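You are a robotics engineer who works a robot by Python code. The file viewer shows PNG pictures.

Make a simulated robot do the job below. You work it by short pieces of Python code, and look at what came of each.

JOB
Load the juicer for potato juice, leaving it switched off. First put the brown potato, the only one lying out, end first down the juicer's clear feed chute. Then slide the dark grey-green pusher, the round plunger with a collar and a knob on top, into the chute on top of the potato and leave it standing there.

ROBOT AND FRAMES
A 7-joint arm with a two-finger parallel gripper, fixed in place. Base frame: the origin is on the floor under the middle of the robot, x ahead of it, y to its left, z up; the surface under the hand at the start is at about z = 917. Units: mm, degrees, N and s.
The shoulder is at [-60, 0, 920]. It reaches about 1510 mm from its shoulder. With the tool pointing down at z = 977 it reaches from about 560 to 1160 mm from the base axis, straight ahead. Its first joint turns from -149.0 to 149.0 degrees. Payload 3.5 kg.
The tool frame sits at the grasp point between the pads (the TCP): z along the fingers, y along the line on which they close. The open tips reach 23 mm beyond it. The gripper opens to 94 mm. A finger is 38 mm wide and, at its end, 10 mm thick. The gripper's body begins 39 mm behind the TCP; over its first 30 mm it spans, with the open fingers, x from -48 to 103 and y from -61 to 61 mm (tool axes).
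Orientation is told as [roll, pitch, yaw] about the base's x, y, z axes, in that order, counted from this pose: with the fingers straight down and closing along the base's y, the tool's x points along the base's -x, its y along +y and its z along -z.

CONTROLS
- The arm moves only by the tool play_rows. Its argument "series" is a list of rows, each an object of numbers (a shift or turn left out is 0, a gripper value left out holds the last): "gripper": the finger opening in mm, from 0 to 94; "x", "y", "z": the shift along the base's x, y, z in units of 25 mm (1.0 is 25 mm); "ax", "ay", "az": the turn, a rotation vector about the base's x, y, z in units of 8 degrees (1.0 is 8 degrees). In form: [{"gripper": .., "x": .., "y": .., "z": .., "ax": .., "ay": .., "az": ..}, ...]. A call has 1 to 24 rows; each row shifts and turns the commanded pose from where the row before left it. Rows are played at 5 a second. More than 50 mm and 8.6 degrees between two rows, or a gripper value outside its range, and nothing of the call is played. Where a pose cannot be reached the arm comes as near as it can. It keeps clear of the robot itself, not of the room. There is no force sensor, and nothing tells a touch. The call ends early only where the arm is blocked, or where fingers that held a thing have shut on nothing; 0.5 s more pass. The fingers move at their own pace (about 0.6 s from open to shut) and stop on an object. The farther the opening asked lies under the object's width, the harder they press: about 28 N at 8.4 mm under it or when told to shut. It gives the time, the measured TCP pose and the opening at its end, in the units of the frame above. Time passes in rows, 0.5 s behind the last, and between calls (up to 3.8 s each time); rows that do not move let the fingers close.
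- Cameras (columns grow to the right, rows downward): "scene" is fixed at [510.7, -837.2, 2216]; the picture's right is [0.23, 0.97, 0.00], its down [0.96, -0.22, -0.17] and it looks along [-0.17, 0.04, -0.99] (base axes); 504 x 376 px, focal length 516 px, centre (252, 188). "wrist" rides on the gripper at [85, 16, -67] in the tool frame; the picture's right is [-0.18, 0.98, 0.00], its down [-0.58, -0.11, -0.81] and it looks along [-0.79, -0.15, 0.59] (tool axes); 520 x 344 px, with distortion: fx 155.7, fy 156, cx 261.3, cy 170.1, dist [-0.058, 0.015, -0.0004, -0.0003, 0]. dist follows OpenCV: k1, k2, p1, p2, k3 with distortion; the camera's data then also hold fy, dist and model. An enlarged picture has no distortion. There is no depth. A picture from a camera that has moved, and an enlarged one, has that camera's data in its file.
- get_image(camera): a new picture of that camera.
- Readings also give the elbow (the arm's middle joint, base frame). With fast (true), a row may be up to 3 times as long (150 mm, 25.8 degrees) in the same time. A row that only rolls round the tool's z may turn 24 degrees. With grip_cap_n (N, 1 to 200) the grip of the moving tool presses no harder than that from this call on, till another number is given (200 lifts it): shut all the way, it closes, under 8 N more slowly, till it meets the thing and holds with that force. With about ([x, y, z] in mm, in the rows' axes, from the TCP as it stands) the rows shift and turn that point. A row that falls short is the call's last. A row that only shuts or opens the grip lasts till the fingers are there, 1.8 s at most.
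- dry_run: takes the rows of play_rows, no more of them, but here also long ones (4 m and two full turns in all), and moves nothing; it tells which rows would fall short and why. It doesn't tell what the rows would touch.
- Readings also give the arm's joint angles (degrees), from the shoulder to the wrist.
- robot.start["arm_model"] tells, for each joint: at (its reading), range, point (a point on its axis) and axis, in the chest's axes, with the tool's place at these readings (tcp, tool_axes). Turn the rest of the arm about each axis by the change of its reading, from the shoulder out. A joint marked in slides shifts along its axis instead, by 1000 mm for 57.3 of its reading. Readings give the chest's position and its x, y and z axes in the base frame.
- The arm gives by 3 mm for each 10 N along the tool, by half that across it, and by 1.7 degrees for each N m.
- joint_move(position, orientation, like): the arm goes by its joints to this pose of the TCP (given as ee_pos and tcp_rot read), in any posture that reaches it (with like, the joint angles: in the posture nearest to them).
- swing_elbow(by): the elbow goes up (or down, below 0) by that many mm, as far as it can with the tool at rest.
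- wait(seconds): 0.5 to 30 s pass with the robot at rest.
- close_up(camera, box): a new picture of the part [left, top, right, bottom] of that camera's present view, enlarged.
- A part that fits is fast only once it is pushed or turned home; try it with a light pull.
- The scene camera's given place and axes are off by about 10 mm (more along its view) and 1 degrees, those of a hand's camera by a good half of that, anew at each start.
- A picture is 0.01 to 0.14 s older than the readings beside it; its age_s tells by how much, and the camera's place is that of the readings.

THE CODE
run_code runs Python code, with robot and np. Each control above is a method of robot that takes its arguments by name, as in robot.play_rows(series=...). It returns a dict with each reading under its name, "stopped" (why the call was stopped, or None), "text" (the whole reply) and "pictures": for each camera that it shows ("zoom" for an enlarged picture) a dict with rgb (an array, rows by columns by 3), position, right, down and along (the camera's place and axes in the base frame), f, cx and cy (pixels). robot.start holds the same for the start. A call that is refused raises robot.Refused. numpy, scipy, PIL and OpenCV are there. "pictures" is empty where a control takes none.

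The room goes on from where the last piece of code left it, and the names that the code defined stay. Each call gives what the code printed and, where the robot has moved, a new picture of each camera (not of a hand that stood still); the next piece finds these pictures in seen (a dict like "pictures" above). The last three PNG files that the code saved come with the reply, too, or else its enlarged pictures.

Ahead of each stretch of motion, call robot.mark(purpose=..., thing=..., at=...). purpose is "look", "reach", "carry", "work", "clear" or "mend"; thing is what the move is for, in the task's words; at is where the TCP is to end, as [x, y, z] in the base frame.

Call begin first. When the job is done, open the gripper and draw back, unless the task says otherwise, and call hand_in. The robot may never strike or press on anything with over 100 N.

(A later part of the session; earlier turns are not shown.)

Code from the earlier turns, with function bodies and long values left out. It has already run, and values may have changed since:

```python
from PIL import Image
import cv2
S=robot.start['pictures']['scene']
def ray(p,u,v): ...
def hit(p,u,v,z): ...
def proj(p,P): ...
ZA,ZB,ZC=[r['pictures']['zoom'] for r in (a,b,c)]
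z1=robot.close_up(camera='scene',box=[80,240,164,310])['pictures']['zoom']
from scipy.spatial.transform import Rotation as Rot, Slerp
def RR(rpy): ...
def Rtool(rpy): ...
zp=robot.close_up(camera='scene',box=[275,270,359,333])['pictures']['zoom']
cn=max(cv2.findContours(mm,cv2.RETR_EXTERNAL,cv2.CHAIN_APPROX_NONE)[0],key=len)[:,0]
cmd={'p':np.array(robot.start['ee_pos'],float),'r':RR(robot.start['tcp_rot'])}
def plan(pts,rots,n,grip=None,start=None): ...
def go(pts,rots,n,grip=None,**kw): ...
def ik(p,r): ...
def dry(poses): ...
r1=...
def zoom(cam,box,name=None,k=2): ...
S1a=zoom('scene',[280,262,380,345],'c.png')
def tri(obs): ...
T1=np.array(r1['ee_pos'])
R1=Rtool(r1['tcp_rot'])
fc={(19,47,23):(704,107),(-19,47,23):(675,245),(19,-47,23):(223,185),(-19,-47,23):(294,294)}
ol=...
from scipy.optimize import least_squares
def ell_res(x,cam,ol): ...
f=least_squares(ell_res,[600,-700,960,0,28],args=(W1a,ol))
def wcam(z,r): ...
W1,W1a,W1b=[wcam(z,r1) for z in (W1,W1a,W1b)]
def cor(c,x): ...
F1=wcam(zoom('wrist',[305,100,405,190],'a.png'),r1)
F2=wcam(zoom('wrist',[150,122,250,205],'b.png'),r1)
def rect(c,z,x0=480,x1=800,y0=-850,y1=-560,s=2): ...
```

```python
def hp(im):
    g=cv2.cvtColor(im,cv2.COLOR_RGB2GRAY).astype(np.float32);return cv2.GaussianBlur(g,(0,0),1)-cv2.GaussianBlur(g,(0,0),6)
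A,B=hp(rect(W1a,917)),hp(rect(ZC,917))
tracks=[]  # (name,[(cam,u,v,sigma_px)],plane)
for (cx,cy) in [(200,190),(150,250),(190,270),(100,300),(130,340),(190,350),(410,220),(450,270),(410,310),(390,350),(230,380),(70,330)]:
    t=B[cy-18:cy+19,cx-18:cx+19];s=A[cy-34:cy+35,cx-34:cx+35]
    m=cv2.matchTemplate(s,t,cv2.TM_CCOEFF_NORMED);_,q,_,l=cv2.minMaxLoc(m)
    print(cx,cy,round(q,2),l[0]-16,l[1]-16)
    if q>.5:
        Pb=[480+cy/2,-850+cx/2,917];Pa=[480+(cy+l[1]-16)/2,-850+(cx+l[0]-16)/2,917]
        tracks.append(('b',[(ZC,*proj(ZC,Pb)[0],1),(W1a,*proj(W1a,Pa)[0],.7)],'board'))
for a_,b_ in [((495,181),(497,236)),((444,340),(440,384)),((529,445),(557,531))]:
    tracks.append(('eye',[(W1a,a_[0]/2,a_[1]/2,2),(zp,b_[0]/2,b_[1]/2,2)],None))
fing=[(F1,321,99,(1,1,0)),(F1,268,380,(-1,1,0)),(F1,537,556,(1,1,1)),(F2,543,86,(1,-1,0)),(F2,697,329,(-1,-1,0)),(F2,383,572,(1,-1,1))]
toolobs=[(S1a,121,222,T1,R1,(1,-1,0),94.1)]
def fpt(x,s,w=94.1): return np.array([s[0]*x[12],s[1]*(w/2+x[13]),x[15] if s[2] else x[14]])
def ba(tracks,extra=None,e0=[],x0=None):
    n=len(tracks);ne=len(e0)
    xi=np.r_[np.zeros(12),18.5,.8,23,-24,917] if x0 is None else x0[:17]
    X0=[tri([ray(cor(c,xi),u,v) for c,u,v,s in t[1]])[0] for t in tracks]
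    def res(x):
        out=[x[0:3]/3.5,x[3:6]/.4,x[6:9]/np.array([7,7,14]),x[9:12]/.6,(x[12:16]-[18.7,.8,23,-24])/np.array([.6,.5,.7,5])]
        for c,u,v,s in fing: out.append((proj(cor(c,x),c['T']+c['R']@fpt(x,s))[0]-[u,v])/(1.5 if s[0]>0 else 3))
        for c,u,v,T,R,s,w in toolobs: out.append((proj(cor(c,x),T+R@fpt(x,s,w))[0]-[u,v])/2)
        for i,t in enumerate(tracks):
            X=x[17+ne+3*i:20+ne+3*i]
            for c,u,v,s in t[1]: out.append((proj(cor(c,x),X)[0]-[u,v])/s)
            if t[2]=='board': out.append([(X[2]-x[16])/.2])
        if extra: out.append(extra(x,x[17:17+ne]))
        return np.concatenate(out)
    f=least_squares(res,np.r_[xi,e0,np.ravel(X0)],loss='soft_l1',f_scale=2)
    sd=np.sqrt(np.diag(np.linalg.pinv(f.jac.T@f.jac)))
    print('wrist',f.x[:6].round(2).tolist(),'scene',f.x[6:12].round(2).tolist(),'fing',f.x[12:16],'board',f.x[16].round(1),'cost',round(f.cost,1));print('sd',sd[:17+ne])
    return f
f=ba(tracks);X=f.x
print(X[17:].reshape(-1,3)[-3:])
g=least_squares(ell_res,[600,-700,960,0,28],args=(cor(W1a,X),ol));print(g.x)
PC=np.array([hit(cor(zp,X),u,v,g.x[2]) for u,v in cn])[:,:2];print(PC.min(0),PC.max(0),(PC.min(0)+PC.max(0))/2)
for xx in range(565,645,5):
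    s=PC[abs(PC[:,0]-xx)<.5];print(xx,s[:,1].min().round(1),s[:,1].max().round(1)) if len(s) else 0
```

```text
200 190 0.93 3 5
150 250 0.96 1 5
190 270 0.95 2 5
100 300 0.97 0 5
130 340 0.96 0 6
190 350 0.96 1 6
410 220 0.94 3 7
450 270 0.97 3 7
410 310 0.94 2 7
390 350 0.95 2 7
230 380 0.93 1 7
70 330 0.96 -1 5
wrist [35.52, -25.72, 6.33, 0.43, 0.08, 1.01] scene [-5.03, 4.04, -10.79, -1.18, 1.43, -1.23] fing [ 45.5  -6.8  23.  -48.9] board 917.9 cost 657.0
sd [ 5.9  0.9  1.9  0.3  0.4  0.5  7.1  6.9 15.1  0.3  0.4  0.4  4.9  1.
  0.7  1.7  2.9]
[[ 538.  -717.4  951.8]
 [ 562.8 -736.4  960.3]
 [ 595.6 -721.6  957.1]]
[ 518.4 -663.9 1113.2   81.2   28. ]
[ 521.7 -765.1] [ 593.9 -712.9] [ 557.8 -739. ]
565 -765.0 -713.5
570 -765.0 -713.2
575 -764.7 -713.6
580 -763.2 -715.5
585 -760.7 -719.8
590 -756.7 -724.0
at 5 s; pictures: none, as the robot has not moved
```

```python
fing=[(c,u/2,v/2,s) for c,u,v,s in fing]
f=ba(tracks);X=f.x
print(X[17:].reshape(-1,3)[-3:]);print(f.fun[:32])
g=least_squares(ell_res,[600,-700,960,0,28],args=(cor(W1a,X),ol));print(g.x,g.fun)
PC=np.array([hit(cor(zp,X),u,v,g.x[2]) for u,v in cn])[:,:2];print(PC.min(0),PC.max(0),(PC.min(0)+PC.max(0))/2)
for xx in range(565,645,5):
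    s=PC[abs(PC[:,0]-xx)<.5];print(xx,s[:,1].min().round(1),s[:,1].max().round(1)) if len(s) else 0
```

```text
wrist [2.85, -4.58, -5.1, -0.34, -0.09, 0.0] scene [-0.06, 1.28, -2.3, -0.05, 0.02, -0.53] fing [ 18.5   0.6  23.2 -28.3] board 925.1 cost 4.6
sd [ 0.9  0.6  1.1  0.2  0.2  0.2  5.8  5.7 11.7  0.3  0.3  0.2  0.3  0.4
  0.7  0.9  2.1]
[[ 572.5 -694.6  961.5]
 [ 597.4 -713.4  969.4]
 [ 630.2 -698.   966.4]]
[ 0.8 -1.3 -1.5 -0.8 -0.2  0.  -0.   0.2 -0.2 -0.1  0.  -0.9 -0.3 -0.3
  0.3 -0.9  0.1  0.1 -0.4 -0.4  0.1  0.1  0.2  0.1  0.1  0.4 -0.3 -0.3
  0.1 -0.1  0.5 -0.1]
[ 600.9 -699.8  953.3   -9.3   28.1] [-0.  -0.2  0.3  1.4 -0.3 -2.  -1.3  1.3  1.1 -0.4 -0.9  0.4  1.1  0.4
 -2.2 -0.7  0.3  0.9  0.2  0.1]
[ 558.8 -731.3] [ 642.6 -670.9] [ 600.7 -701.1]
565 -718.3 -681.4
570 -723.3 -676.8
575 -725.5 -673.7
580 -727.2 -672.4
585 -728.4 -671.2
590 -729.3 -671.5
595 -730.2 -671.8
600 -730.7 -671.9
605 -731.2 -671.6
610 -731.2 -671.3
615 -731.1 -670.9
620 -730.6 -671.5
625 -729.7 -672.8
630 -727.3 -677.0
635 -724.4 -680.8
640 -718.3 -686.7
at 5 s; pictures: none, as the robot has not moved
```

```python
pts=[[621,-700.7,1000],[616,-700.7,958]];rots=[[0,10,-.5],[0,15,0]]
rows,e=plan(pts,rots,8)
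t=robot.dry_run(series=rows)['text'];print(t)
if 'every row' in t:
    robot.mark(purpose='reach',thing='brown potato',at=[616,-700.7,958])
    r2=robot.play_rows(series=rows+[{},{'gripper':0},{}]);cmd.update(e);print(r2['text'])
    W2=wcam(zoom('wrist',[145,70,415,250],'a.png'),r2)
    S2=zoom('scene',[275,260,375,343],'b.png')
```

```text
max step 13.3 1.8
every row is in reach
clock: 7.6
ee_pos: [616.9, -702.3, 959.8]
tcp_rot: [0.1, 15.3, 0.1]
gripper_width: 59.5
joint angles: [44.1, 101.6, 12.4, 15.6, -11.4, -112.3, -47.5]
elbow: [591.8, -633.1, 1107.9]
joints allow a turn about the tool's z of: [10.0, -120.0]
chest position: [-59.9, -0.2, 919.7]
chest axes: [[1.0, 0.0, 0.0003], [0.0, 1.0, 0.0009], [-0.0003, -0.0009, 1.0]]
{'position': [553.5, -685.7, 1046.2], 'right': [0.1774, 0.9831, -0.0462], 'down': [0.7738, -0.1104, 0.6238], 'along': [0.6081, -0.1464, -0.7803], 'f': 284.5, 'cx': 222.5, 'cy': 192.6, 'age_s': 0.045}
{'position': [510.7, -837.2, 2216.0], 'right': [0.2251, 0.9743, 0.0], 'down': [0.9598, -0.2218, -0.1719], 'along': [-0.1675, 0.0387, -0.9851], 'f': 2339.9, 'cx': -78.7, 'cy': -326.2, 'age_s': 0.024}
at 8 s; pictures: scene, wrist, a.png, b.png
```

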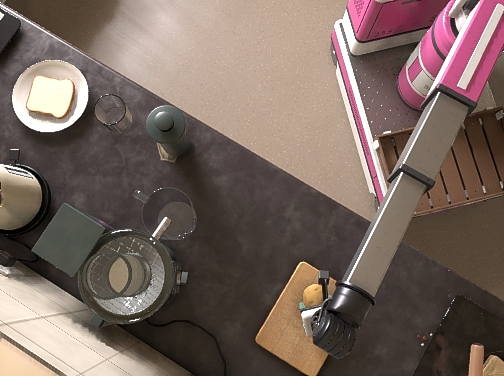

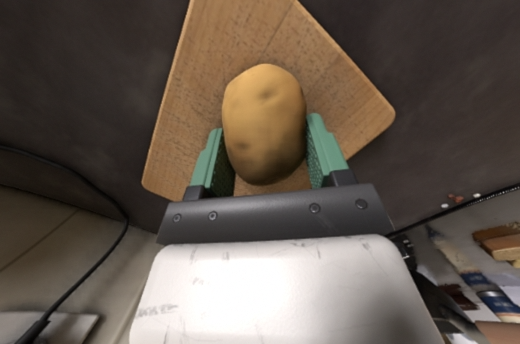

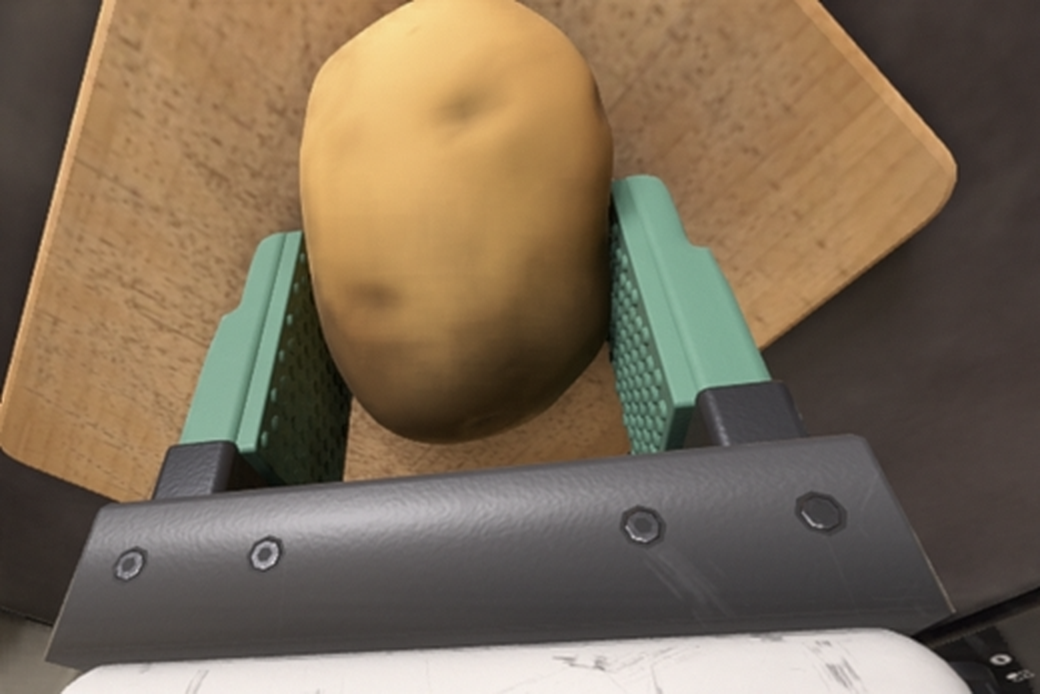

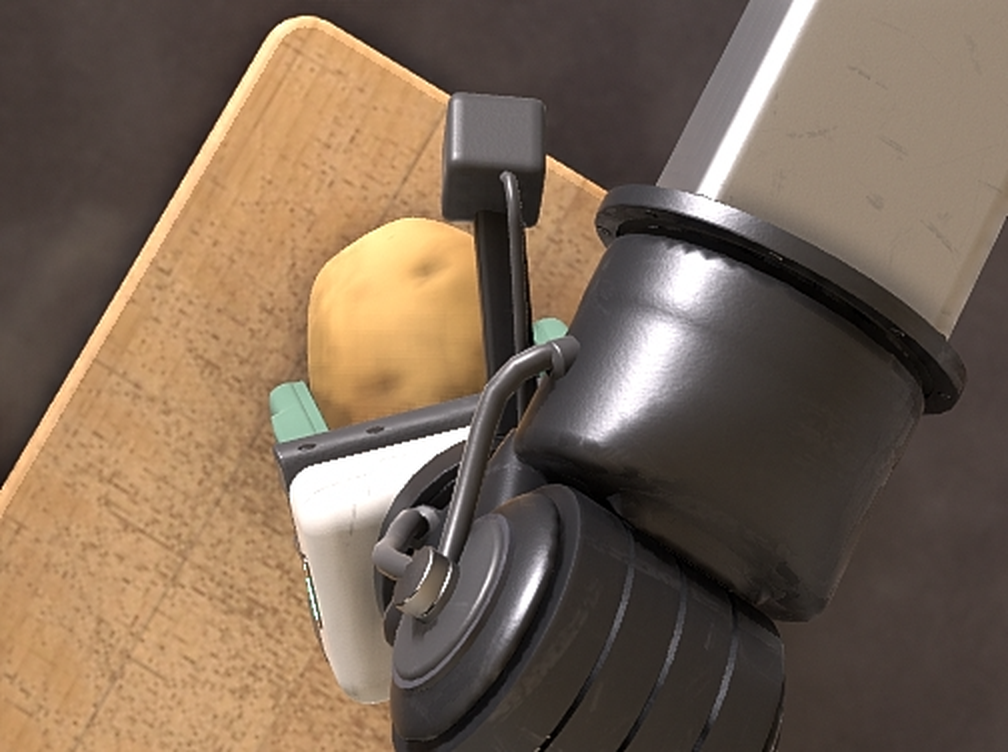

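```python
W2a=wcam(zoom('wrist',[135,20,400,205]),r2)
T2=np.array(r2['ee_pos']);R2=Rtool(r2['tcp_rot'])
pts=[[612,-705,1020],[540,-820,1250],[462,-950,1385]];rots=[[0,8,-2],[0,-22,-32],[0,-46,-60]]
rows,e=plan(pts,rots,20)
t=robot.dry_run(series=rows)['text'];print(t)
if 'every row' in t:
    robot.mark(purpose='carry',thing='brown potato',at=[443,-1078,1320])
    r3=go(pts,rots,20)
```

```text
{'position': [553.5, -685.7, 1046.2], 'right': [0.1774, 0.9831, -0.0462], 'down': [0.7738, -0.1104, 0.6238], 'along': [0.6081, -0.1464, -0.7803], 'f': 276.9, 'cx': 247.9, 'cy': 281.9, 'age_s': 0.045}
max step 34.8 5.7
every row is in reach
max step 34.8 5.7
clock: 12.0
ee_pos: [462.3, -950.5, 1387.6]
tcp_rot: [0.0, -46.0, -59.8]
gripper_width: 59.5
joint angles: [61.3, 121.5, 15.4, 18.2, 1.0, -75.5, -1.3]
elbow: [358.8, -768.9, 1453.4]
joints allow a turn about the tool's z of: [170.0, -170.0]
chest position: [-60.0, -0.5, 919.7]
chest axes: [[1.0, 0.0, 0.0004], [0.0, 1.0, 0.0013], [-0.0004, -0.0013, 1.0]]
at 12 s; pictures: scene, wrist, 034_zoom.png
```

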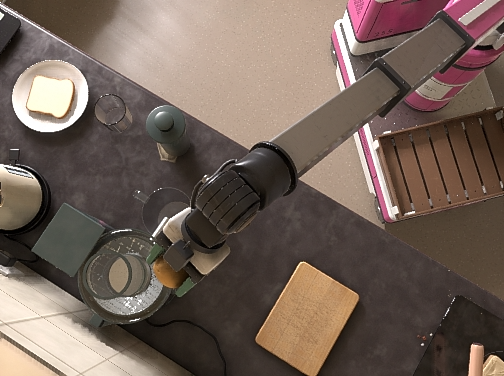

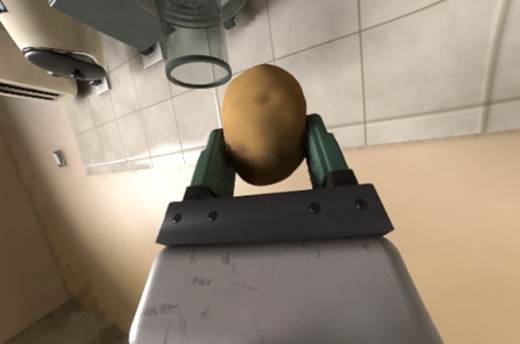

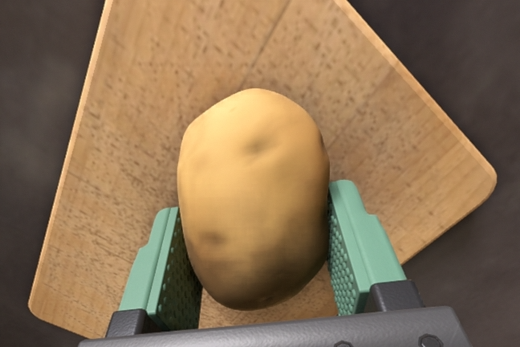

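```python
W3=wcam(seen['wrist'],r3);T3=np.array(r3['ee_pos']);R3=Rtool(r3['tcp_rot'])
W3a=wcam(zoom('wrist',[155,38,245,100],'a.png'),r3)
W3b=wcam(zoom('wrist',[60,0,330,190],'b.png'),r3)
S3=zoom('scene',[130,222,230,300],'c.png')
```

```text
{'position': [422.7, -849.8, 1372.8], 'right': [0.9144, 0.3828, 0.1318], 'down': [-0.1817, 0.0972, 0.9785], 'along': [0.3618, -0.9187, 0.1585], 'f': 796.0, 'cx': 587.6, 'cy': 708.2, 'age_s': 0.047}
{'position': [422.7, -849.8, 1372.8], 'right': [0.9144, 0.3828, 0.1318], 'down': [-0.1817, 0.0972, 0.9785], 'along': [0.3618, -0.9187, 0.1585], 'f': 269.5, 'cx': 381.3, 'cy': 310.1, 'age_s': 0.047}
{'position': [510.7, -837.2, 2216.0], 'right': [0.2251, 0.9743, 0.0], 'down': [0.9598, -0.2218, -0.1719], 'along': [-0.1675, 0.0387, -0.9851], 'f': 2489.9, 'cx': 599.1, 'cy': -163.9, 'age_s': 0.026}
at 12 s; pictures: a.png, b.png, c.png
```

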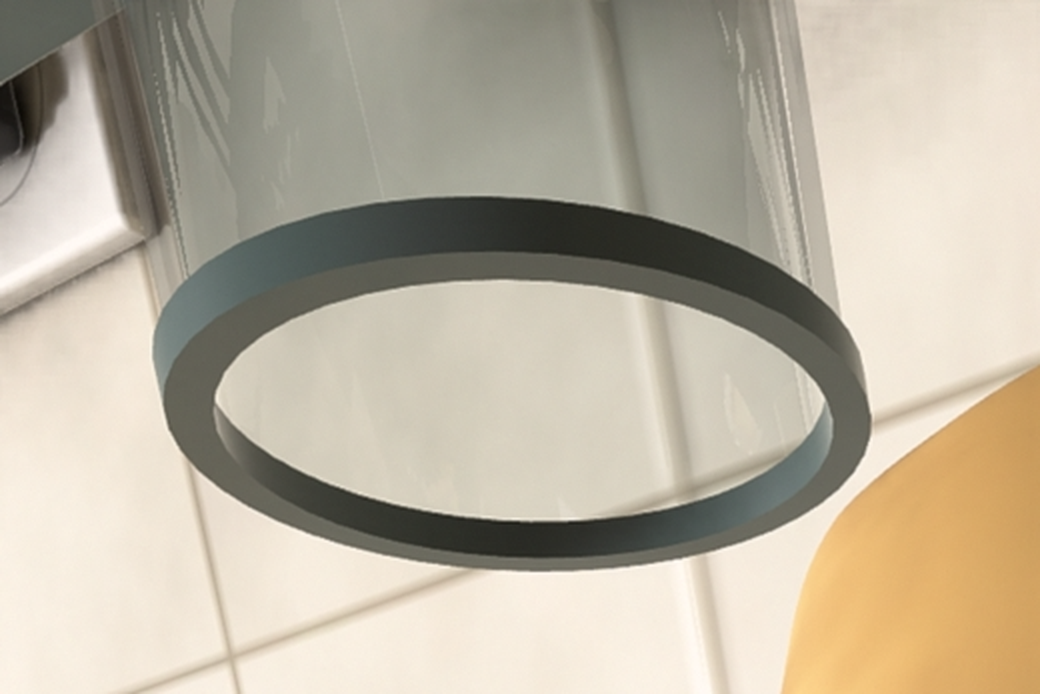

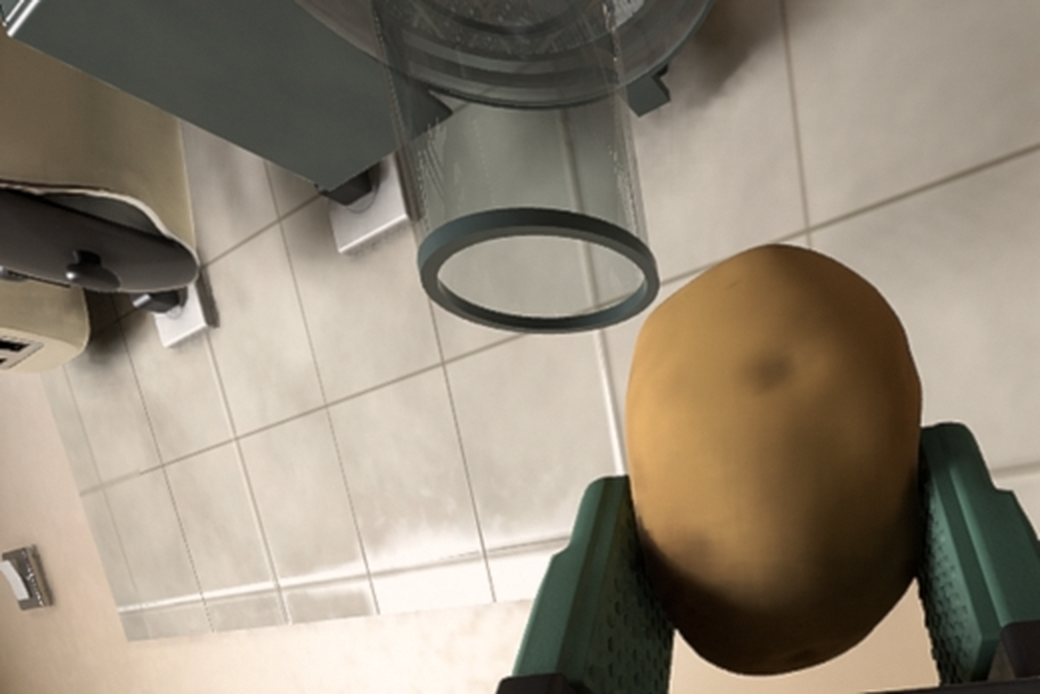

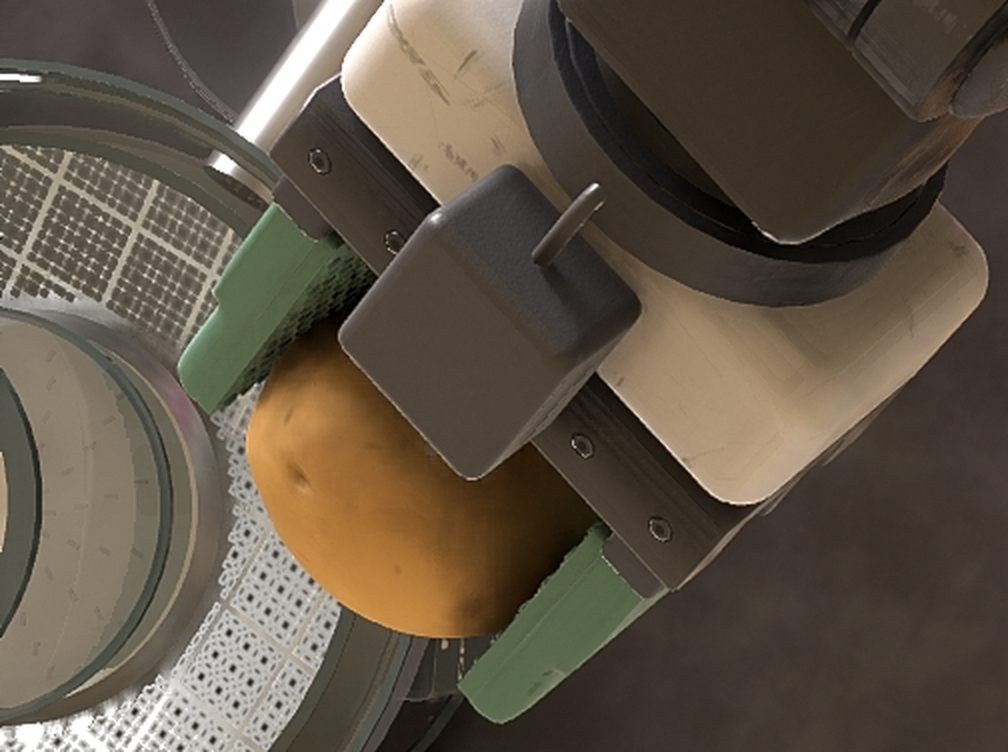

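```python
from scipy.ndimage import map_coordinates, gaussian_filter
def snap(c,pts,cen,w=2.0,normals=None):
    im=gaussian_filter(c['rgb'].astype(float),(0.6,0.6,0));out=[];t=np.arange(-w,w+.01,.1)
    for i,p in enumerate(np.array(pts,float)):
        n=(p-cen) if normals is None else normals[i];n=n/np.linalg.norm(n)
        def smp(o):
            q=p+np.outer(t+o,n)-.5;return np.stack([map_coordinates(im[...,k],[q[:,1],q[:,0]],order=1) for k in range(3)],1)
        g=np.linalg.norm(smp(.6)-smp(-.6),axis=1);out.append(p+n*t[g.argmax()])
    return np.array(out)
def circ(C,R,n=60,a0=0,a1=360):
    a=np.radians(np.linspace(a0,a1,n,endpoint=False));return np.array(C)+R*np.c_[np.cos(a),np.sin(a),0*a]
def hits(c,uv,z):
    uv=np.array(uv,float);d=np.outer((uv[:,0]-c['cx'])/c['f'],c['right'])+np.outer((uv[:,1]-c['cy'])/c['f'],c['down'])+c['along']
    return c['position']+d*((z-c['position'][2])/d[:,2])[:,None]
def cres(c,uv,C,R):
    F=lambda q:np.linalg.norm(hits(c,q,C[2])[:,:2]-C[:2],axis=1)-R
    uv=np.array(uv,float);e=F(uv);g=np.hypot(F(uv+[.1,0])-e,F(uv+[0,.1])-e)*10;return e/g
def over(c,curves,name,x=None,k=2,dots=None):
    cc=cor(c,X if x is None else x);h,w=c['rgb'].shape[:2];im=np.array(Image.fromarray(c['rgb']).resize((w*k,h*k),Image.LANCZOS))
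    for i,P in enumerate(curves):
        for u,v in proj(cc,P)*k: cv2.circle(im,(int(u),int(v)),1,[(255,0,0),(0,255,0),(0,128,255),(255,255,0)][i%4],-1)
    Image.fromarray(im).save(name)
wo=np.array([(165,400),(200,330),(300,276),(400,257),(500,252),(600,260),(700,281),(800,328),(871,420),(840,487),(750,543),(650,566),(550,571),(450,565),(350,545),(250,507),(190,460)])/2
wi=np.array([(214,400),(250,342),(330,301),(420,283),(510,279),(600,286),(700,308),(790,355),(832,420),(780,499),(680,543),(550,557),(420,546),(300,504)])/2
a=np.radians(np.arange(0,360,15))
so=np.c_[344+263*np.cos(a),376+265*np.sin(a)]/2; si=np.c_[344+231*np.cos(a),376+233*np.sin(a)]/2
rimobs=[(W3a,wo,0),(W3a,wi,1),(z1,snap(z1,so,np.array([172,188]),1.5),0),(z1,snap(z1,si,np.array([172,188]),1.5),1)]
toolobs+= [(S3,208/2,414/2,T3,R3,(-1,-1,0),59.5),(S3,458/2,686/2,T3,R3,(-1,1,0),59.5),(S2,304/2,382/2,T2,R2,(1,-1,0),59.5)]
# board grain from the grasp pose
A=hp(rect(cor(W2a,X),X[16]));B=hp(rect(cor(ZC,X),X[16]));A1=hp(rect(cor(W1a,X),X[16]))
tracks=[t for t in tracks if t[0]=='eye']
def mt(A,B,cx,cy):
    m=cv2.matchTemplate(A[cy-30:cy+31,cx-30:cx+31],B[cy-18:cy+19,cx-18:cx+19],cv2.TM_CCOEFF_NORMED);m=cv2.resize(m,None,fx=5,fy=5,interpolation=cv2.INTER_CUBIC);_,q,_,l=cv2.minMaxLoc(m)
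    return q,[480+(cy+(l[1]-2)/5-12)/2,-850+(cx+(l[0]-2)/5-12)/2,X[16]]
for (cx,cy) in [(200,190),(150,250),(180,230),(100,300),(130,340),(190,350),(410,220),(450,270),(440,230),(410,310),(390,350),(230,380),(70,330),(280,100),(240,125),(330,125)]:
    ob=[(ZC,*proj(cor(ZC,X),[480+cy/2,-850+cx/2,X[16]])[0],1)]
    for im,c in ((A1,W1a),(A,W2a)):
        q,P=mt(im,B,cx,cy)
        if q>.75: ob.append((c,*proj(cor(c,X),P)[0],1.5))
    if len(ob)>1: tracks.append(('b',ob,'board'))
print([len(t[1]) for t in tracks])
def rimres(x,e): return np.concatenate([cres(cor(c,x),uv,e[:3],e[3+k])/1.5 for c,uv,k in rimobs])
f=ba(tracks,rimres,[445,-1082,1290,44,38],X);X=f.x;RIM=X[17:22].copy();print(RIM,rimres(X,RIM))
over(W3a,[circ(RIM[:3],RIM[3]),circ(RIM[:3],RIM[4])],'a.png');over(z1,[circ(RIM[:3],RIM[3]),circ(RIM[:3],RIM[4])],'b.png')
for nm,q in (('lid ring',(525,380)),('disc',(575,385))):
    o,d=ray(cor(z1,X),q[0]/2,q[1]/2);print(nm,o+d*((RIM[:2]-o[:2])@d[:2])/(d[:2]@d[:2]))
# potato in the tool frame
o3=np.array([(778,244),(720,258),(680,283),(640,325),(627,400),(629,480),(640,550),(672,625),(720,665),(770,675),(830,660),(880,622),(917,560),(921,420),(905,340),(870,288),(820,254)])/2
s3=np.array([(300,333),(270,372),(250,415),(247,460),(262,520),(295,572),(345,608),(400,632),(450,638),(490,634)])/2
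def pres(x):
    out=[]
    for c,ol_ in ((cor(W3b,X),o3),(cor(S3,X),s3)):
        Rm=R3@Rot.from_euler('y',-15,degrees=True).as_matrix();ax=np.array([x[3],x[4],x[5]])
        for u,v in ol_:
            o,d=ray(c,u,v);o=Rm.T@(o-T3-R3@x[:3])/ax;d=Rm.T@d/ax;d/=np.linalg.norm(d);out.append(30*(np.linalg.norm(np.cross(o,d))-1))
    return out+[x[3]-43,x[4]-30.7,(x[5]-27)/3]
g=least_squares(pres,[13,0,12,43,30,27]);print('potato in tool',g.x,'from grasp',R2.T@(np.array([600.8,-702.3,951])-T2),g.fun)
```

```text
[2, 2, 2, 3, 3, 3, 3, 2, 2, 3, 3, 3, 2, 2, 2, 3]
wrist [2.51, -4.41, -5.57, -0.27, 0.12, 0.05] scene [-0.8, 4.13, 5.81, -0.22, 0.04, -0.68] fing [ 18.4   0.7  23.1 -28.5] board 924.3 cost 32.1
sd [0.5 0.5 0.7 0.1 0.1 0.2 2.8 3.6 4.5 0.2 0.1 0.2 0.3 0.3 0.7 0.7 1.  0.6
 1.4 1.  0.3 0.3]
[  440.8 -1092.3  1266.8    44.6    39.1] [-0.6 -0.3  0.3 -0.4 -0.5 -0.6 -0.3 -1.1 -0.1 -0.1  1.3  0.9  0.1 -0.
 -0.2  0.2 -0.1  0.5  0.7  0.8  0.3  0.   0.1  0.6  0.5  0.2 -1.3  0.1
 -0.   0.2 -0.7 -0.3  2.1  1.8  1.4  1.1  0.1 -0.  -0.4 -1.2 -1.3 -0.8
  0.1  0.5  0.4  0.9  1.   0.6  1.8  0.7 -0.4 -1.1 -1.3 -0.9 -0.3 -0.1
  0.2  0.8  1.   0.7 -0.   0.5  0.2 -1.4 -2.  -2.3  0.5  0.1  0.2  0.8
  0.9  0.5 -0.2 -0.5 -1.5 -0.8 -0.9 -0.5 -0.4]
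lid ring [  441.2 -1092.4  1143. ]
disc [  442.  -1092.6  1102.7]
potato in tool [10.9  0.2 16.6 44.6 32.  26.4] from grasp [13.2  0.  12.7] [ 0.8 -0.3 -0.6 -0.2 -1.9 -2.6 -1.1  1.6  1.9  0.5 -1.1 -1.1 -0.3 -0.2
  1.8  1.9  1.3  0.8  1.1  1.5  1.   0.2 -0.2 -0.9 -0.6 -0.5 -0.4  1.6
  1.3 -0.2]
at 12 s; pictures: a.png, b.png
```

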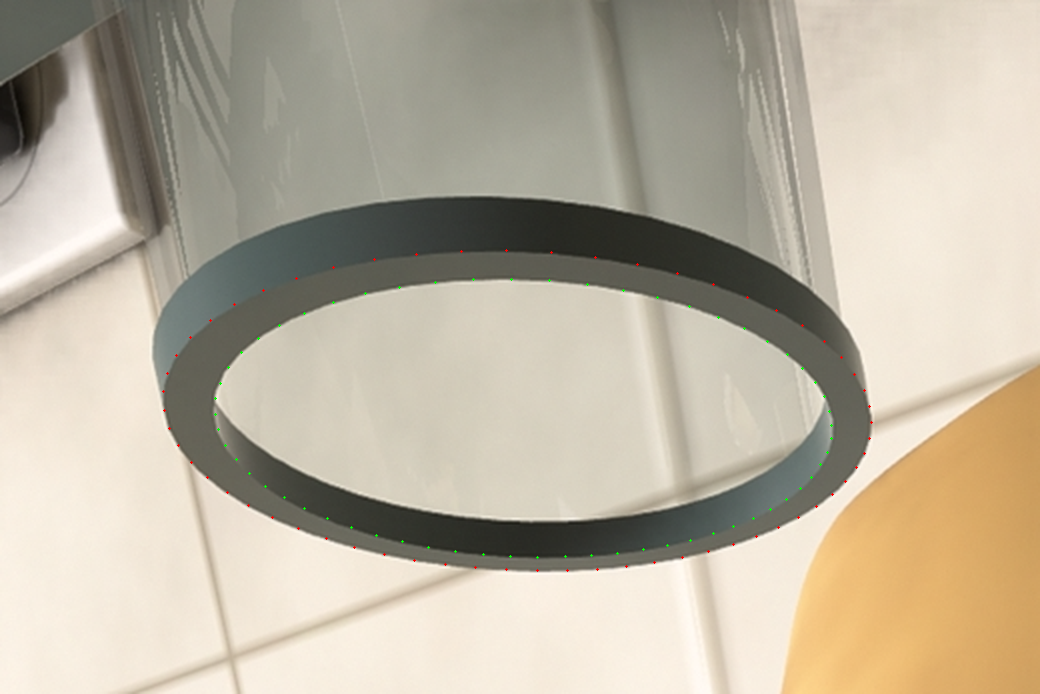

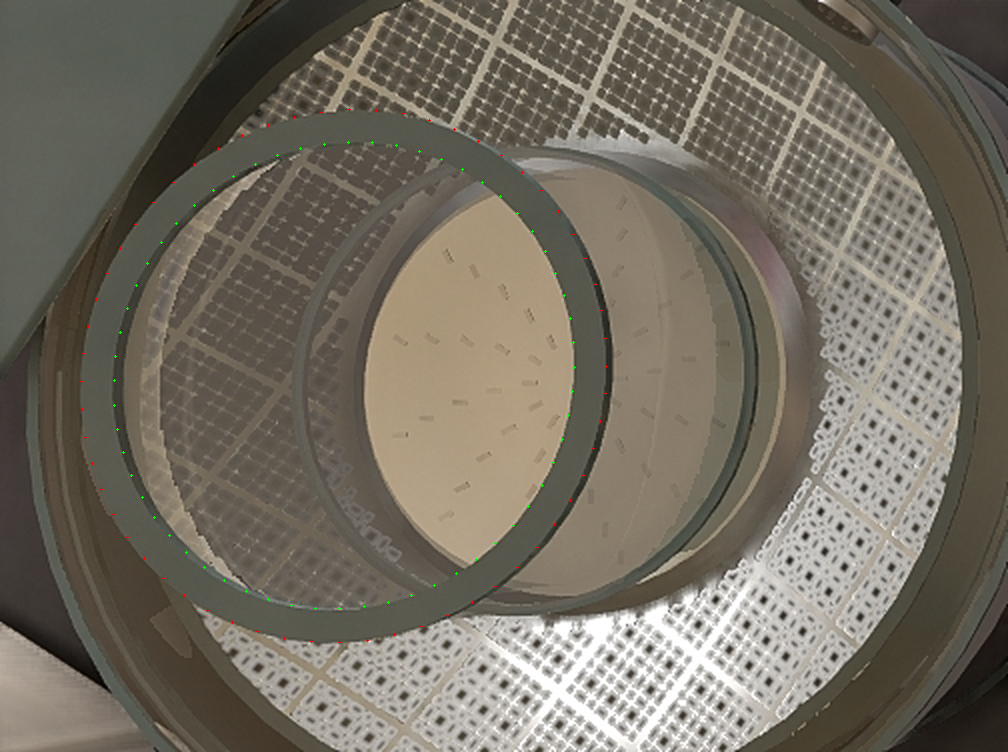

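```python
pts=[[440,-1062,1362],[435.7,-1081.5,1336],[435.7,-1081.5,1295.5]];rots=[[0,-70,-64],[0,-75,-65],[0,-75,-65]]
rows,e=plan(pts,rots,16)
t=robot.dry_run(series=rows)['text'];print(t)
if 'every row' in t:
    robot.mark(purpose='carry',thing='brown potato',at=[436,-1082,1298])
    r4=go(pts,rots,16);T4=np.array(r4['ee_pos']);R4=Rtool(r4['tcp_rot'])
    W4=wcam(zoom('wrist',[135,40,400,215],'a.png'),r4)
    S4=zoom('scene',[65,230,165,310],'b.png')
    over(W4,[circ(RIM[:3],RIM[3]),circ(RIM[:3],RIM[4])],'a.png')
```

```text
max step 17.3 2.8
every row is in reach
max step 17.3 2.8
clock: 15.5
ee_pos: [437.0, -1081.5, 1296.5]
tcp_rot: [-0.2, -74.5, -64.5]
gripper_width: 59.5
joint angles: [65.4, 112.5, 14.9, 17.6, 1.0, -37.9, -1.0]
elbow: [329.0, -846.7, 1306.0]
joints allow a turn about the tool's z of: [170.0, -170.0]
chest position: [-60.0, -0.7, 919.7]
chest axes: [[1.0, 0.0, 0.0004], [0.0, 1.0, 0.0015], [-0.0004, -0.0015, 1.0]]
{'position': [413.2, -995.7, 1231.8], 'right': [0.9104, 0.3742, 0.1766], 'down': [-0.3634, 0.5185, 0.774], 'along': [0.198, -0.7688, 0.608], 'f': 289.2, 'cx': 247.1, 'cy': 257.2, 'age_s': 0.015}
{'position': [510.7, -837.2, 2216.0], 'right': [0.2251, 0.9743, 0.0], 'down': [0.9598, -0.2218, -0.1719], 'along': [-0.1675, 0.0387, -0.9851], 'f': 2427.7, 'cx': 895.9, 'cy': -197.4, 'age_s': 0.027}
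at 16 s; pictures: scene, wrist, b.png, a.png
```

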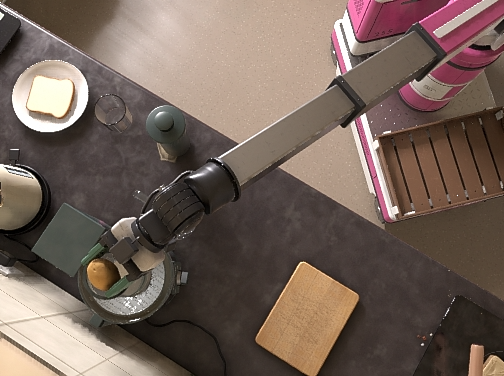

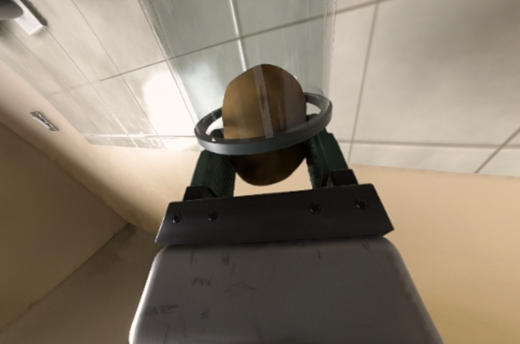

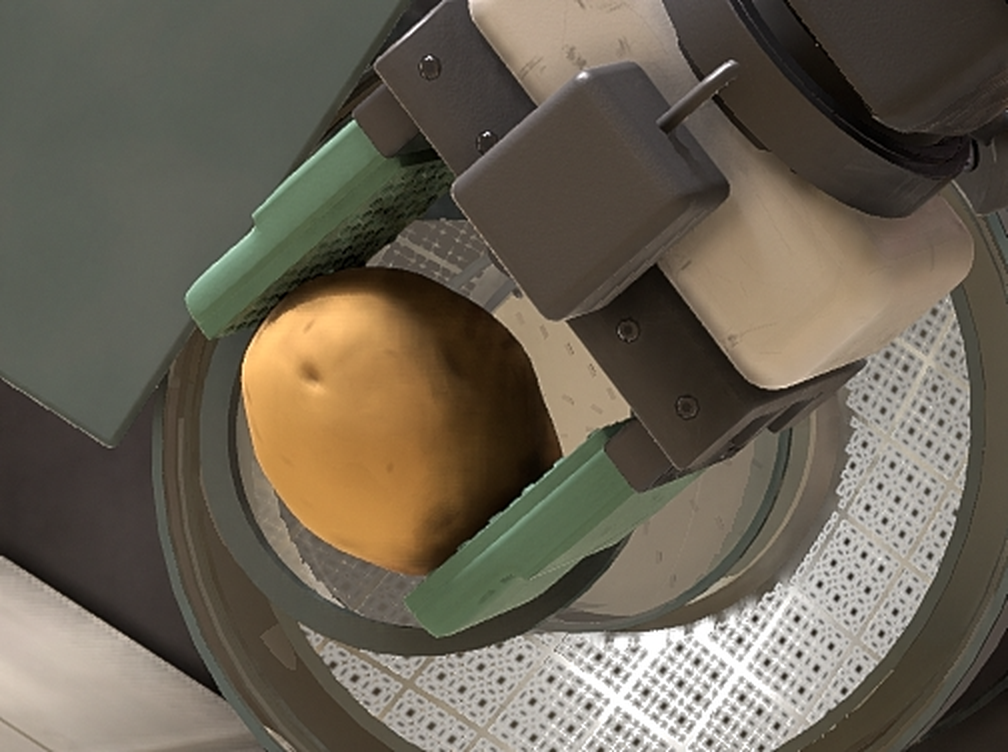

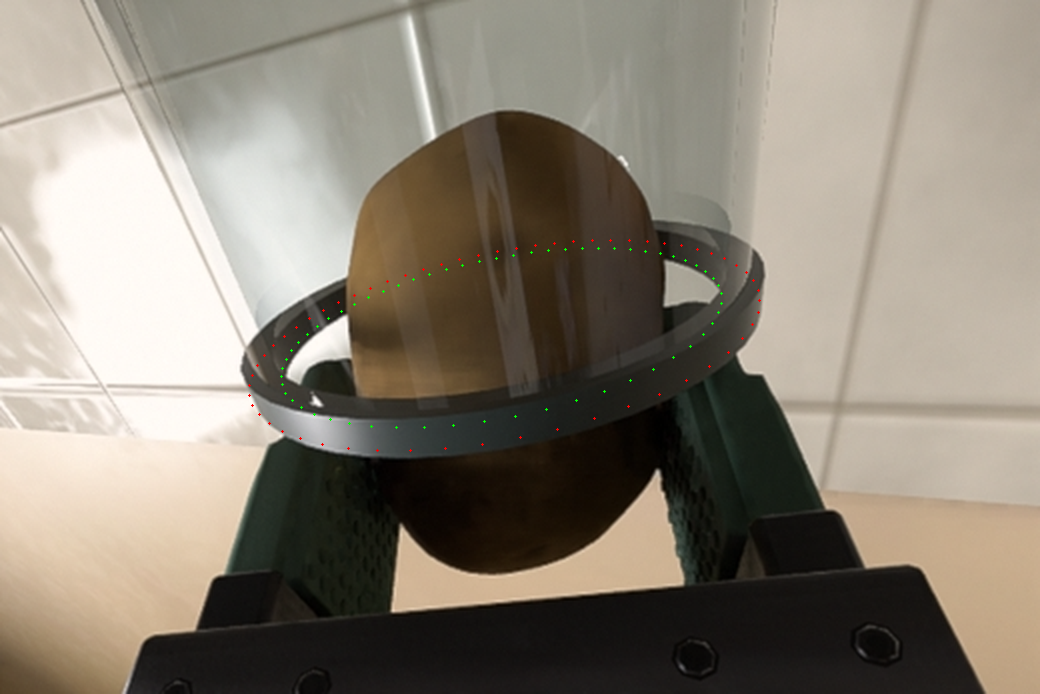

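```python
w4o=np.array([(250,403),(275,432),(320,451),(380,458),(450,454),(520,443),(600,422),(680,389),(735,355),(762,318)])/2
w4i=np.array([(281,378),(290,355),(320,327),(342,315),(670,259),(700,270),(719,290)])/2
rimobs+=[(W4,w4o,0),(W4,w4i,1)]
toolobs+=[(S4,210/2,339/2,T4,R4,(-1,-1,0),59.5),(S4,404/2,600/2,T4,R4,(-1,1,0),59.5)]
f=ba(tracks,rimres,RIM,X);X=f.x;RIM=X[17:22].copy();print(RIM,rimres(X,RIM)[-17:])
ZP=zoom('scene',[128,99,212,166],'a.png')
```

```text
wrist [2.23, -4.3, -5.36, -0.21, 0.0, 0.07] scene [-1.81, 5.59, 6.54, -0.29, -0.03, -0.68] fing [ 18.3   0.5  22.6 -28.6] board 924.2 cost 39.7
sd [0.4 0.3 0.6 0.1 0.1 0.1 2.3 2.4 1.9 0.1 0.1 0.1 0.3 0.2 0.5 0.6 0.9 0.3
 0.5 0.4 0.1 0.1]
[  440.9 -1092.   1267.7    44.7    39.1] [ 0.5  0.2  0.8  0.7  0.  -0.3 -0.4 -0.3  0.6  0.8  0.5  0.5  0.3 -0.4
 -0.2  0.  -0.4]
{'position': [510.7, -837.2, 2216.0], 'right': [0.2251, 0.9743, 0.0], 'down': [0.9598, -0.2218, -0.1719], 'along': [-0.1675, 0.0387, -0.9851], 'f': 2898.7, 'cx': 712.2, 'cy': 499.5, 'age_s': 0.027}
at 16 s; pictures: a.png
```

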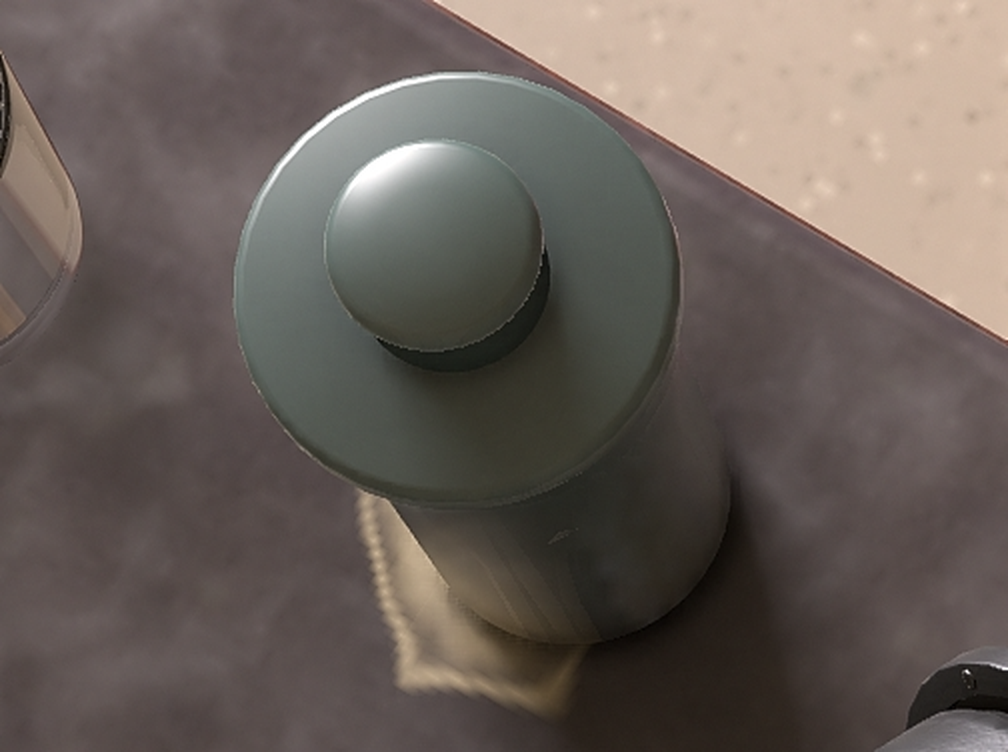

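```python
pb=np.array([(731,490),(724,540),(700,585),(660,622),(610,642),(560,644),(510,632),(470,610)])/2
pc=np.array([(470,71),(400,79),(330,111),(272,170),(240,245),(234,300),(245,365),(530,80),(600,117),(655,180),(681,260)])/2
pk=np.array([(438,139),(380,155),(340,193),(324,247),(340,302),(380,339),(432,351),(490,334),(530,292),(544,243),(528,187),(490,152)])/2
pn=np.array([(385,349),(410,365),(445,372),(490,363),(525,338),(545,305),(550,275)])/2
def fitc(c,uv,z):
    P=hits(cor(c,X),uv,z)[:,:2];g=least_squares(lambda q:np.linalg.norm(P-q[:2],axis=1)-q[2],np.r_[P.mean(0),30]);return g.x
for z in (905,912): print('base',z,fitc(ZP,pb,z))
for z in (1060,1070,1080,1090): print('collar',z,fitc(ZP,pc,z),'neck',fitc(ZP,pn,z))
for z in (1090,1100,1110,1120): print('knob',z,fitc(ZP,pk,z))
for yaw,tilt in [(-70,12),(-70,14),(-70,16),(-70,18),(-25,8),(-25,10),(-25,12),(-100,6),(-100,8),(-100,10),(-90,8),(-90,10),(-85,8),(-85,10),(-80,10)]:
    dry([([380,-1000,1330],[0,-60,-65]),([130,-940,1180],[0,-tilt,yaw]),([130,-945,1110],[0,-tilt,yaw]),([300,-1030,1440],[0,-tilt,yaw]),([400,-1075,1485],[0,-tilt,yaw]),([441,-1092,1480],[0,-tilt,yaw])])
```

```text
base 905 [ 122.5 -948.6   36.4]
base 912 [ 124.6 -948.    36.2]
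collar 1060 [ 118.1 -949.4   46.7] neck [ 116.  -950.3   20.6]
collar 1070 [ 121.5 -948.4   46.3] neck [ 119.3 -949.2   20.4]
collar 1080 [ 124.8 -947.4   45.9] neck [ 122.7 -948.2   20.2]
collar 1090 [ 128.2 -946.4   45.5] neck [ 126.1 -947.2   20.1]
knob 1090 [ 118.7 -949.2   22.3]
knob 1100 [ 122.1 -948.2   22.1]
knob 1110 [ 125.6 -947.1   21.9]
knob 1120 [ 129.  -946.1   21.7]
[  441. -1092.  1480.] [  0. -12. -70.] [  65.2  122.  1375.1   -1.1 -110.     4.3] would fall short: row 4, 5, 6 (row 4: the arm would meet the robot's body; short by 125.0 mm and 0.0 degrees; no clear posture reaches the last pose from here)
[  441. -1092.  1480.] [  0. -14. -70.] [  65.2  122.1 1369.4   -1.2 -108.1    4.3] would fall short: row 4, 5, 6 (row 4: the arm would meet the robot's body; short by 48.0 mm and 0.0 degrees; no clear posture reaches the last pose from here)
[  441. -1092.  1480.] [  0. -16. -70.] [  65.1  122.1 1363.7   -1.4 -106.2    4.3] would fall short: row 6 (row 6: joint 3, 4 at its end (1 is at the shoulder); short by 22.0 mm and 0.0 degrees; no clear posture reaches the last pose from here)
[  441. -1092.  1480.] [  0. -18. -70.] [  65.1  122.2 1357.9   -1.6 -104.3    4.3] would fall short: row 6 (row 6: joint 3, 4 at its end (1 is at the shoulder); short by 12.0 mm and 0.0 degrees; no clear posture reaches the last pose from here)
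[  441. -1092.  1480.] [  0.  -8. -25.] [  66.1  121.7 1391.     5.8 -115.5  -38.3] would fall short: row 4, 5, 6 (row 4: joint 6 at its end (1 is at the shoulder); short by 14.0 mm and 2.0 degrees; no clear posture reaches the last pose from here)
[  441. -1092.  1480.] [ -0. -10. -25.] [  66.3  121.7 1386.7    7.2 -114.   -37.9] would fall short: row 5, 6 (row 5: the arm would meet the robot's body; short by 69.0 mm and 0.0 degrees; no clear posture reaches the last pose from here)
[  441. -1092.  1480.] [  0. -12. -25.] [  66.5  121.8 1382.4    8.6 -112.5  -37.5] would fall short: row 5, 6 (row 5: the arm would meet the robot's body; short by 70.0 mm and 0.0 degrees; no clear posture reaches the last pose from here)
[  441. -1092.  1480.] [   0.   -6. -100.] [  64.8  121.6 1394.3   -3.9 -116.7   33.3] would fall short: row 4, 5, 6 (row 4: joint 6 at its end (1 is at the shoulder); short by 38.0 mm and 2.0 degrees; no clear posture reaches the last pose from here)
[  441. -1092.  1480.] [   0.   -8. -100.] [  64.7  121.7 1389.8   -5.1 -115.1   32.9] would fall short: row 5, 6 (row 5: joint 3, 4, 6 at its end (1 is at the shoulder); short by 19.0 mm and 1.0 degrees; no clear posture reaches the last pose from here)
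[  441. -1092.  1480.] [   0.  -10. -100.] [  64.5  121.8 1385.2   -6.3 -113.5   32.5] would fall short: row 5, 6 (row 5: joint 3, 4, 6 at its end (1 is at the shoulder); short by 10.0 mm and 0.0 degrees; no clear posture reaches the last pose from here)
[  441. -1092.  1480.] [  0.  -8. -90.] [  64.9  121.7 1388.    -3.7 -114.5   23.4] would fall short: row 4, 5, 6 (row 4: the arm would meet the robot's body; short by 186.0 mm and 0.0 degrees; no clear posture reaches the last pose from here)
[  441. -1092.  1480.] [ -0. -10. -90.] [  64.7  121.8 1382.9   -4.6 -112.7   23.1] would fall short: row 4, 5, 6 (row 4: the arm would meet the robot's body; short by 110.0 mm and 0.0 degrees; no clear posture reaches the last pose from here)
[  441. -1092.  1480.] [ -0.  -8. -85.] [  64.9  121.8 1387.3   -3.  -114.2   18.6] would fall short: row 4, 5, 6 (row 4: the arm would meet the robot's body; short by 204.0 mm and 0.0 degrees; no clear posture reaches the last pose from here)
[  441. -1092.  1480.] [  0. -10. -85.] [  64.9  121.9 1382.1   -3.7 -112.4   18.5] would fall short: row 4, 5, 6 (row 4: the arm would meet the robot's body; short by 133.0 mm and 0.0 degrees; no clear posture reaches the last pose from here)
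[  441. -1092.  1480.] [  0. -10. -80.] [  65.   121.9 1381.4   -2.8 -112.2   13.8] would fall short: row 4, 5, 6 (row 4: the arm would meet the robot's body; short by 150.0 mm and 0.0 degrees; no clear posture reaches the last pose from here)
at 16 s; pictures: scene, wrist
```

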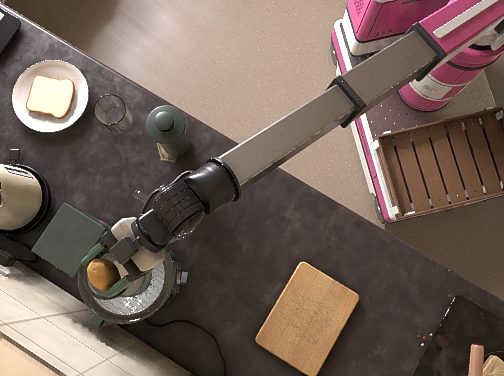

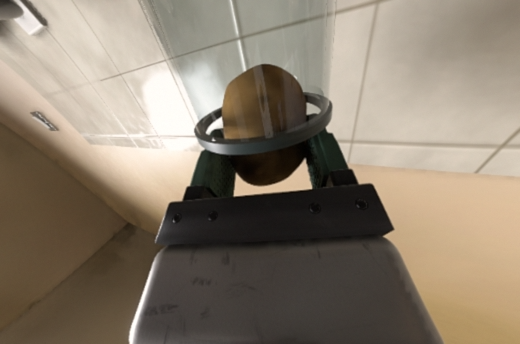

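```python
dry([([380,-1000,1330],[0,-60,-65]),([130,-940,1180],[0,-40,-65]),([124,-948,1112],[0,-40,-65]),([200,-980,1400],[0,-40,-50]),([400,-1075,1500],[0,-40,-35]),([441,-1092,1495],[0,-40,-35]),([441,-1092,1350],[0,-40,-35])])
robot.mark(purpose='clear',thing='brown potato',at=[436,-1082,1297])
r5=robot.play_rows(series=[{'gripper':80}]);print(r5['text'])
S5=zoom('scene',[65,230,165,310],'b.png')
```

```text
[  441. -1092.  1350.] [ -0. -40. -35.] [  68.2  116.9 1242.3   20.8  -82.3  -29.5] every row is in reach
clock: 16.1
ee_pos: [436.6, -1081.0, 1297.0]
tcp_rot: [-0.6, -74.8, -64.4]
gripper_width: 79.9
joint angles: [65.3, 112.5, 14.9, 17.6, 0.5, -37.7, -0.7]
elbow: [328.5, -845.3, 1305.8]
joints allow a turn about the tool's z of: [170.0, -170.0]
chest position: [-60.0, -0.6, 919.7]
chest axes: [[1.0, 0.0, 0.0005], [0.0, 1.0, 0.0014], [-0.0005, -0.0014, 1.0]]
{'position': [510.7, -837.2, 2216.0], 'right': [0.2251, 0.9743, 0.0], 'down': [0.9598, -0.2218, -0.1719], 'along': [-0.1675, 0.0387, -0.9851], 'f': 2427.7, 'cx': 895.9, 'cy': -197.4, 'age_s': 0.021}
at 16 s; pictures: scene, wrist, b.png
```

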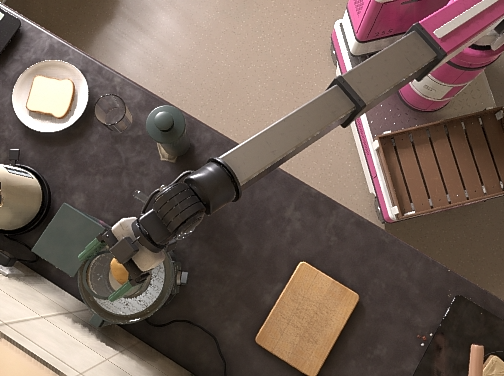

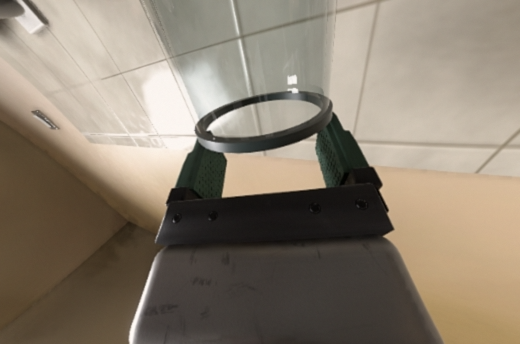

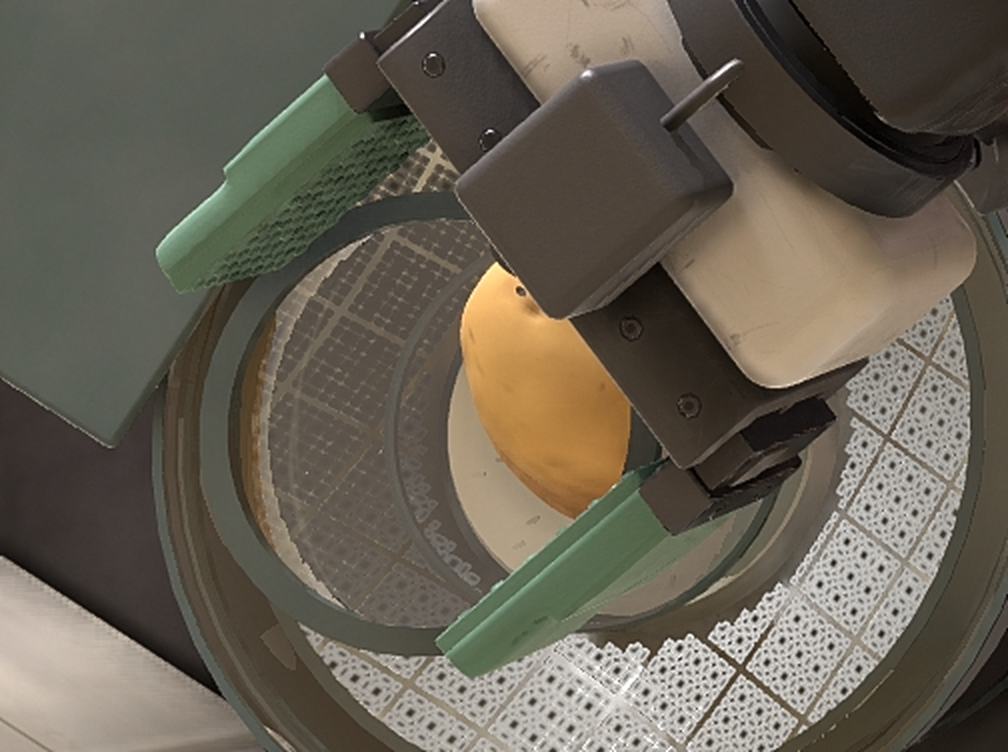

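```python
W5=wcam(zoom('wrist',[185,70,345,170]),r5)
pts=[[422,-1060,1320],[320,-995,1322],[180,-935,1245],[114,-926,1158]];rots=[[0,-73,-65],[0,-63,-65],[0,-48,-65],[0,-40,-65]]
rows,e=plan(pts,rots,17)
t=robot.dry_run(series=rows)['text'];print(t)
if 'every row' in t:
    robot.mark(purpose='reach',thing='dark grey-green pusher',at=[124,-948,1113])
    r6=go(pts,rots,17);T6=np.array(r6['ee_pos']);R6=Rtool(r6['tcp_rot'])
    W6=wcam(zoom('wrist',[160,0,360,125],'a.png'),r6)
    S6=zoom('scene',[120,70,220,150],'b.png')
    S6j=zoom('scene',[65,230,165,310],'c.png')
```

```text
{'position': [413.7, -995.2, 1232.4], 'right': [0.9116, 0.3719, 0.1752], 'down': [-0.361, 0.5206, 0.7737], 'along': [0.1966, -0.7685, 0.6089], 'f': 488.9, 'cx': 247.5, 'cy': 335.8, 'age_s': 0.025}
max step 33.6 2.8
every row is in reach
max step 33.6 2.8
clock: 20.1
ee_pos: [113.6, -925.1, 1158.8]
tcp_rot: [0.0, -39.8, -64.6]
gripper_width: 79.9
joint angles: [81.2, 114.1, 9.5, 11.9, 10.8, -75.7, -15.6]
elbow: [53.8, -736.4, 1252.0]
joints allow a turn about the tool's z of: [180.0, -150.0]
chest position: [-60.2, -0.4, 919.6]
chest axes: [[1.0, 0.0, 0.0006], [0.0, 1.0, 0.0012], [-0.0006, -0.0012, 1.0]]
{'position': [81.6, -821.8, 1157.4], 'right': [0.949, 0.2926, 0.1175], 'down': [-0.1278, 0.0164, 0.9916], 'along': [0.2882, -0.9561, 0.053], 'f': 382.8, 'cx': 263.0, 'cy': 449.5, 'age_s': 0.034}
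{'position': [510.7, -837.2, 2216.0], 'right': [0.2251, 0.9743, 0.0], 'down': [0.9598, -0.2218, -0.1719], 'along': [-0.1675, 0.0387, -0.9851], 'f': 2427.7, 'cx': 637.4, 'cy': 554.6, 'age_s': 0.046}
{'position': [510.7, -837.2, 2216.0], 'right': [0.2251, 0.9743, 0.0], 'down': [0.9598, -0.2218, -0.1719], 'along': [-0.1675, 0.0387, -0.9851], 'f': 2427.7, 'cx': 895.9, 'cy': -197.4, 'age_s': 0.046}
at 20 s; pictures: scene, wrist, a.png, b.png, c.png
```

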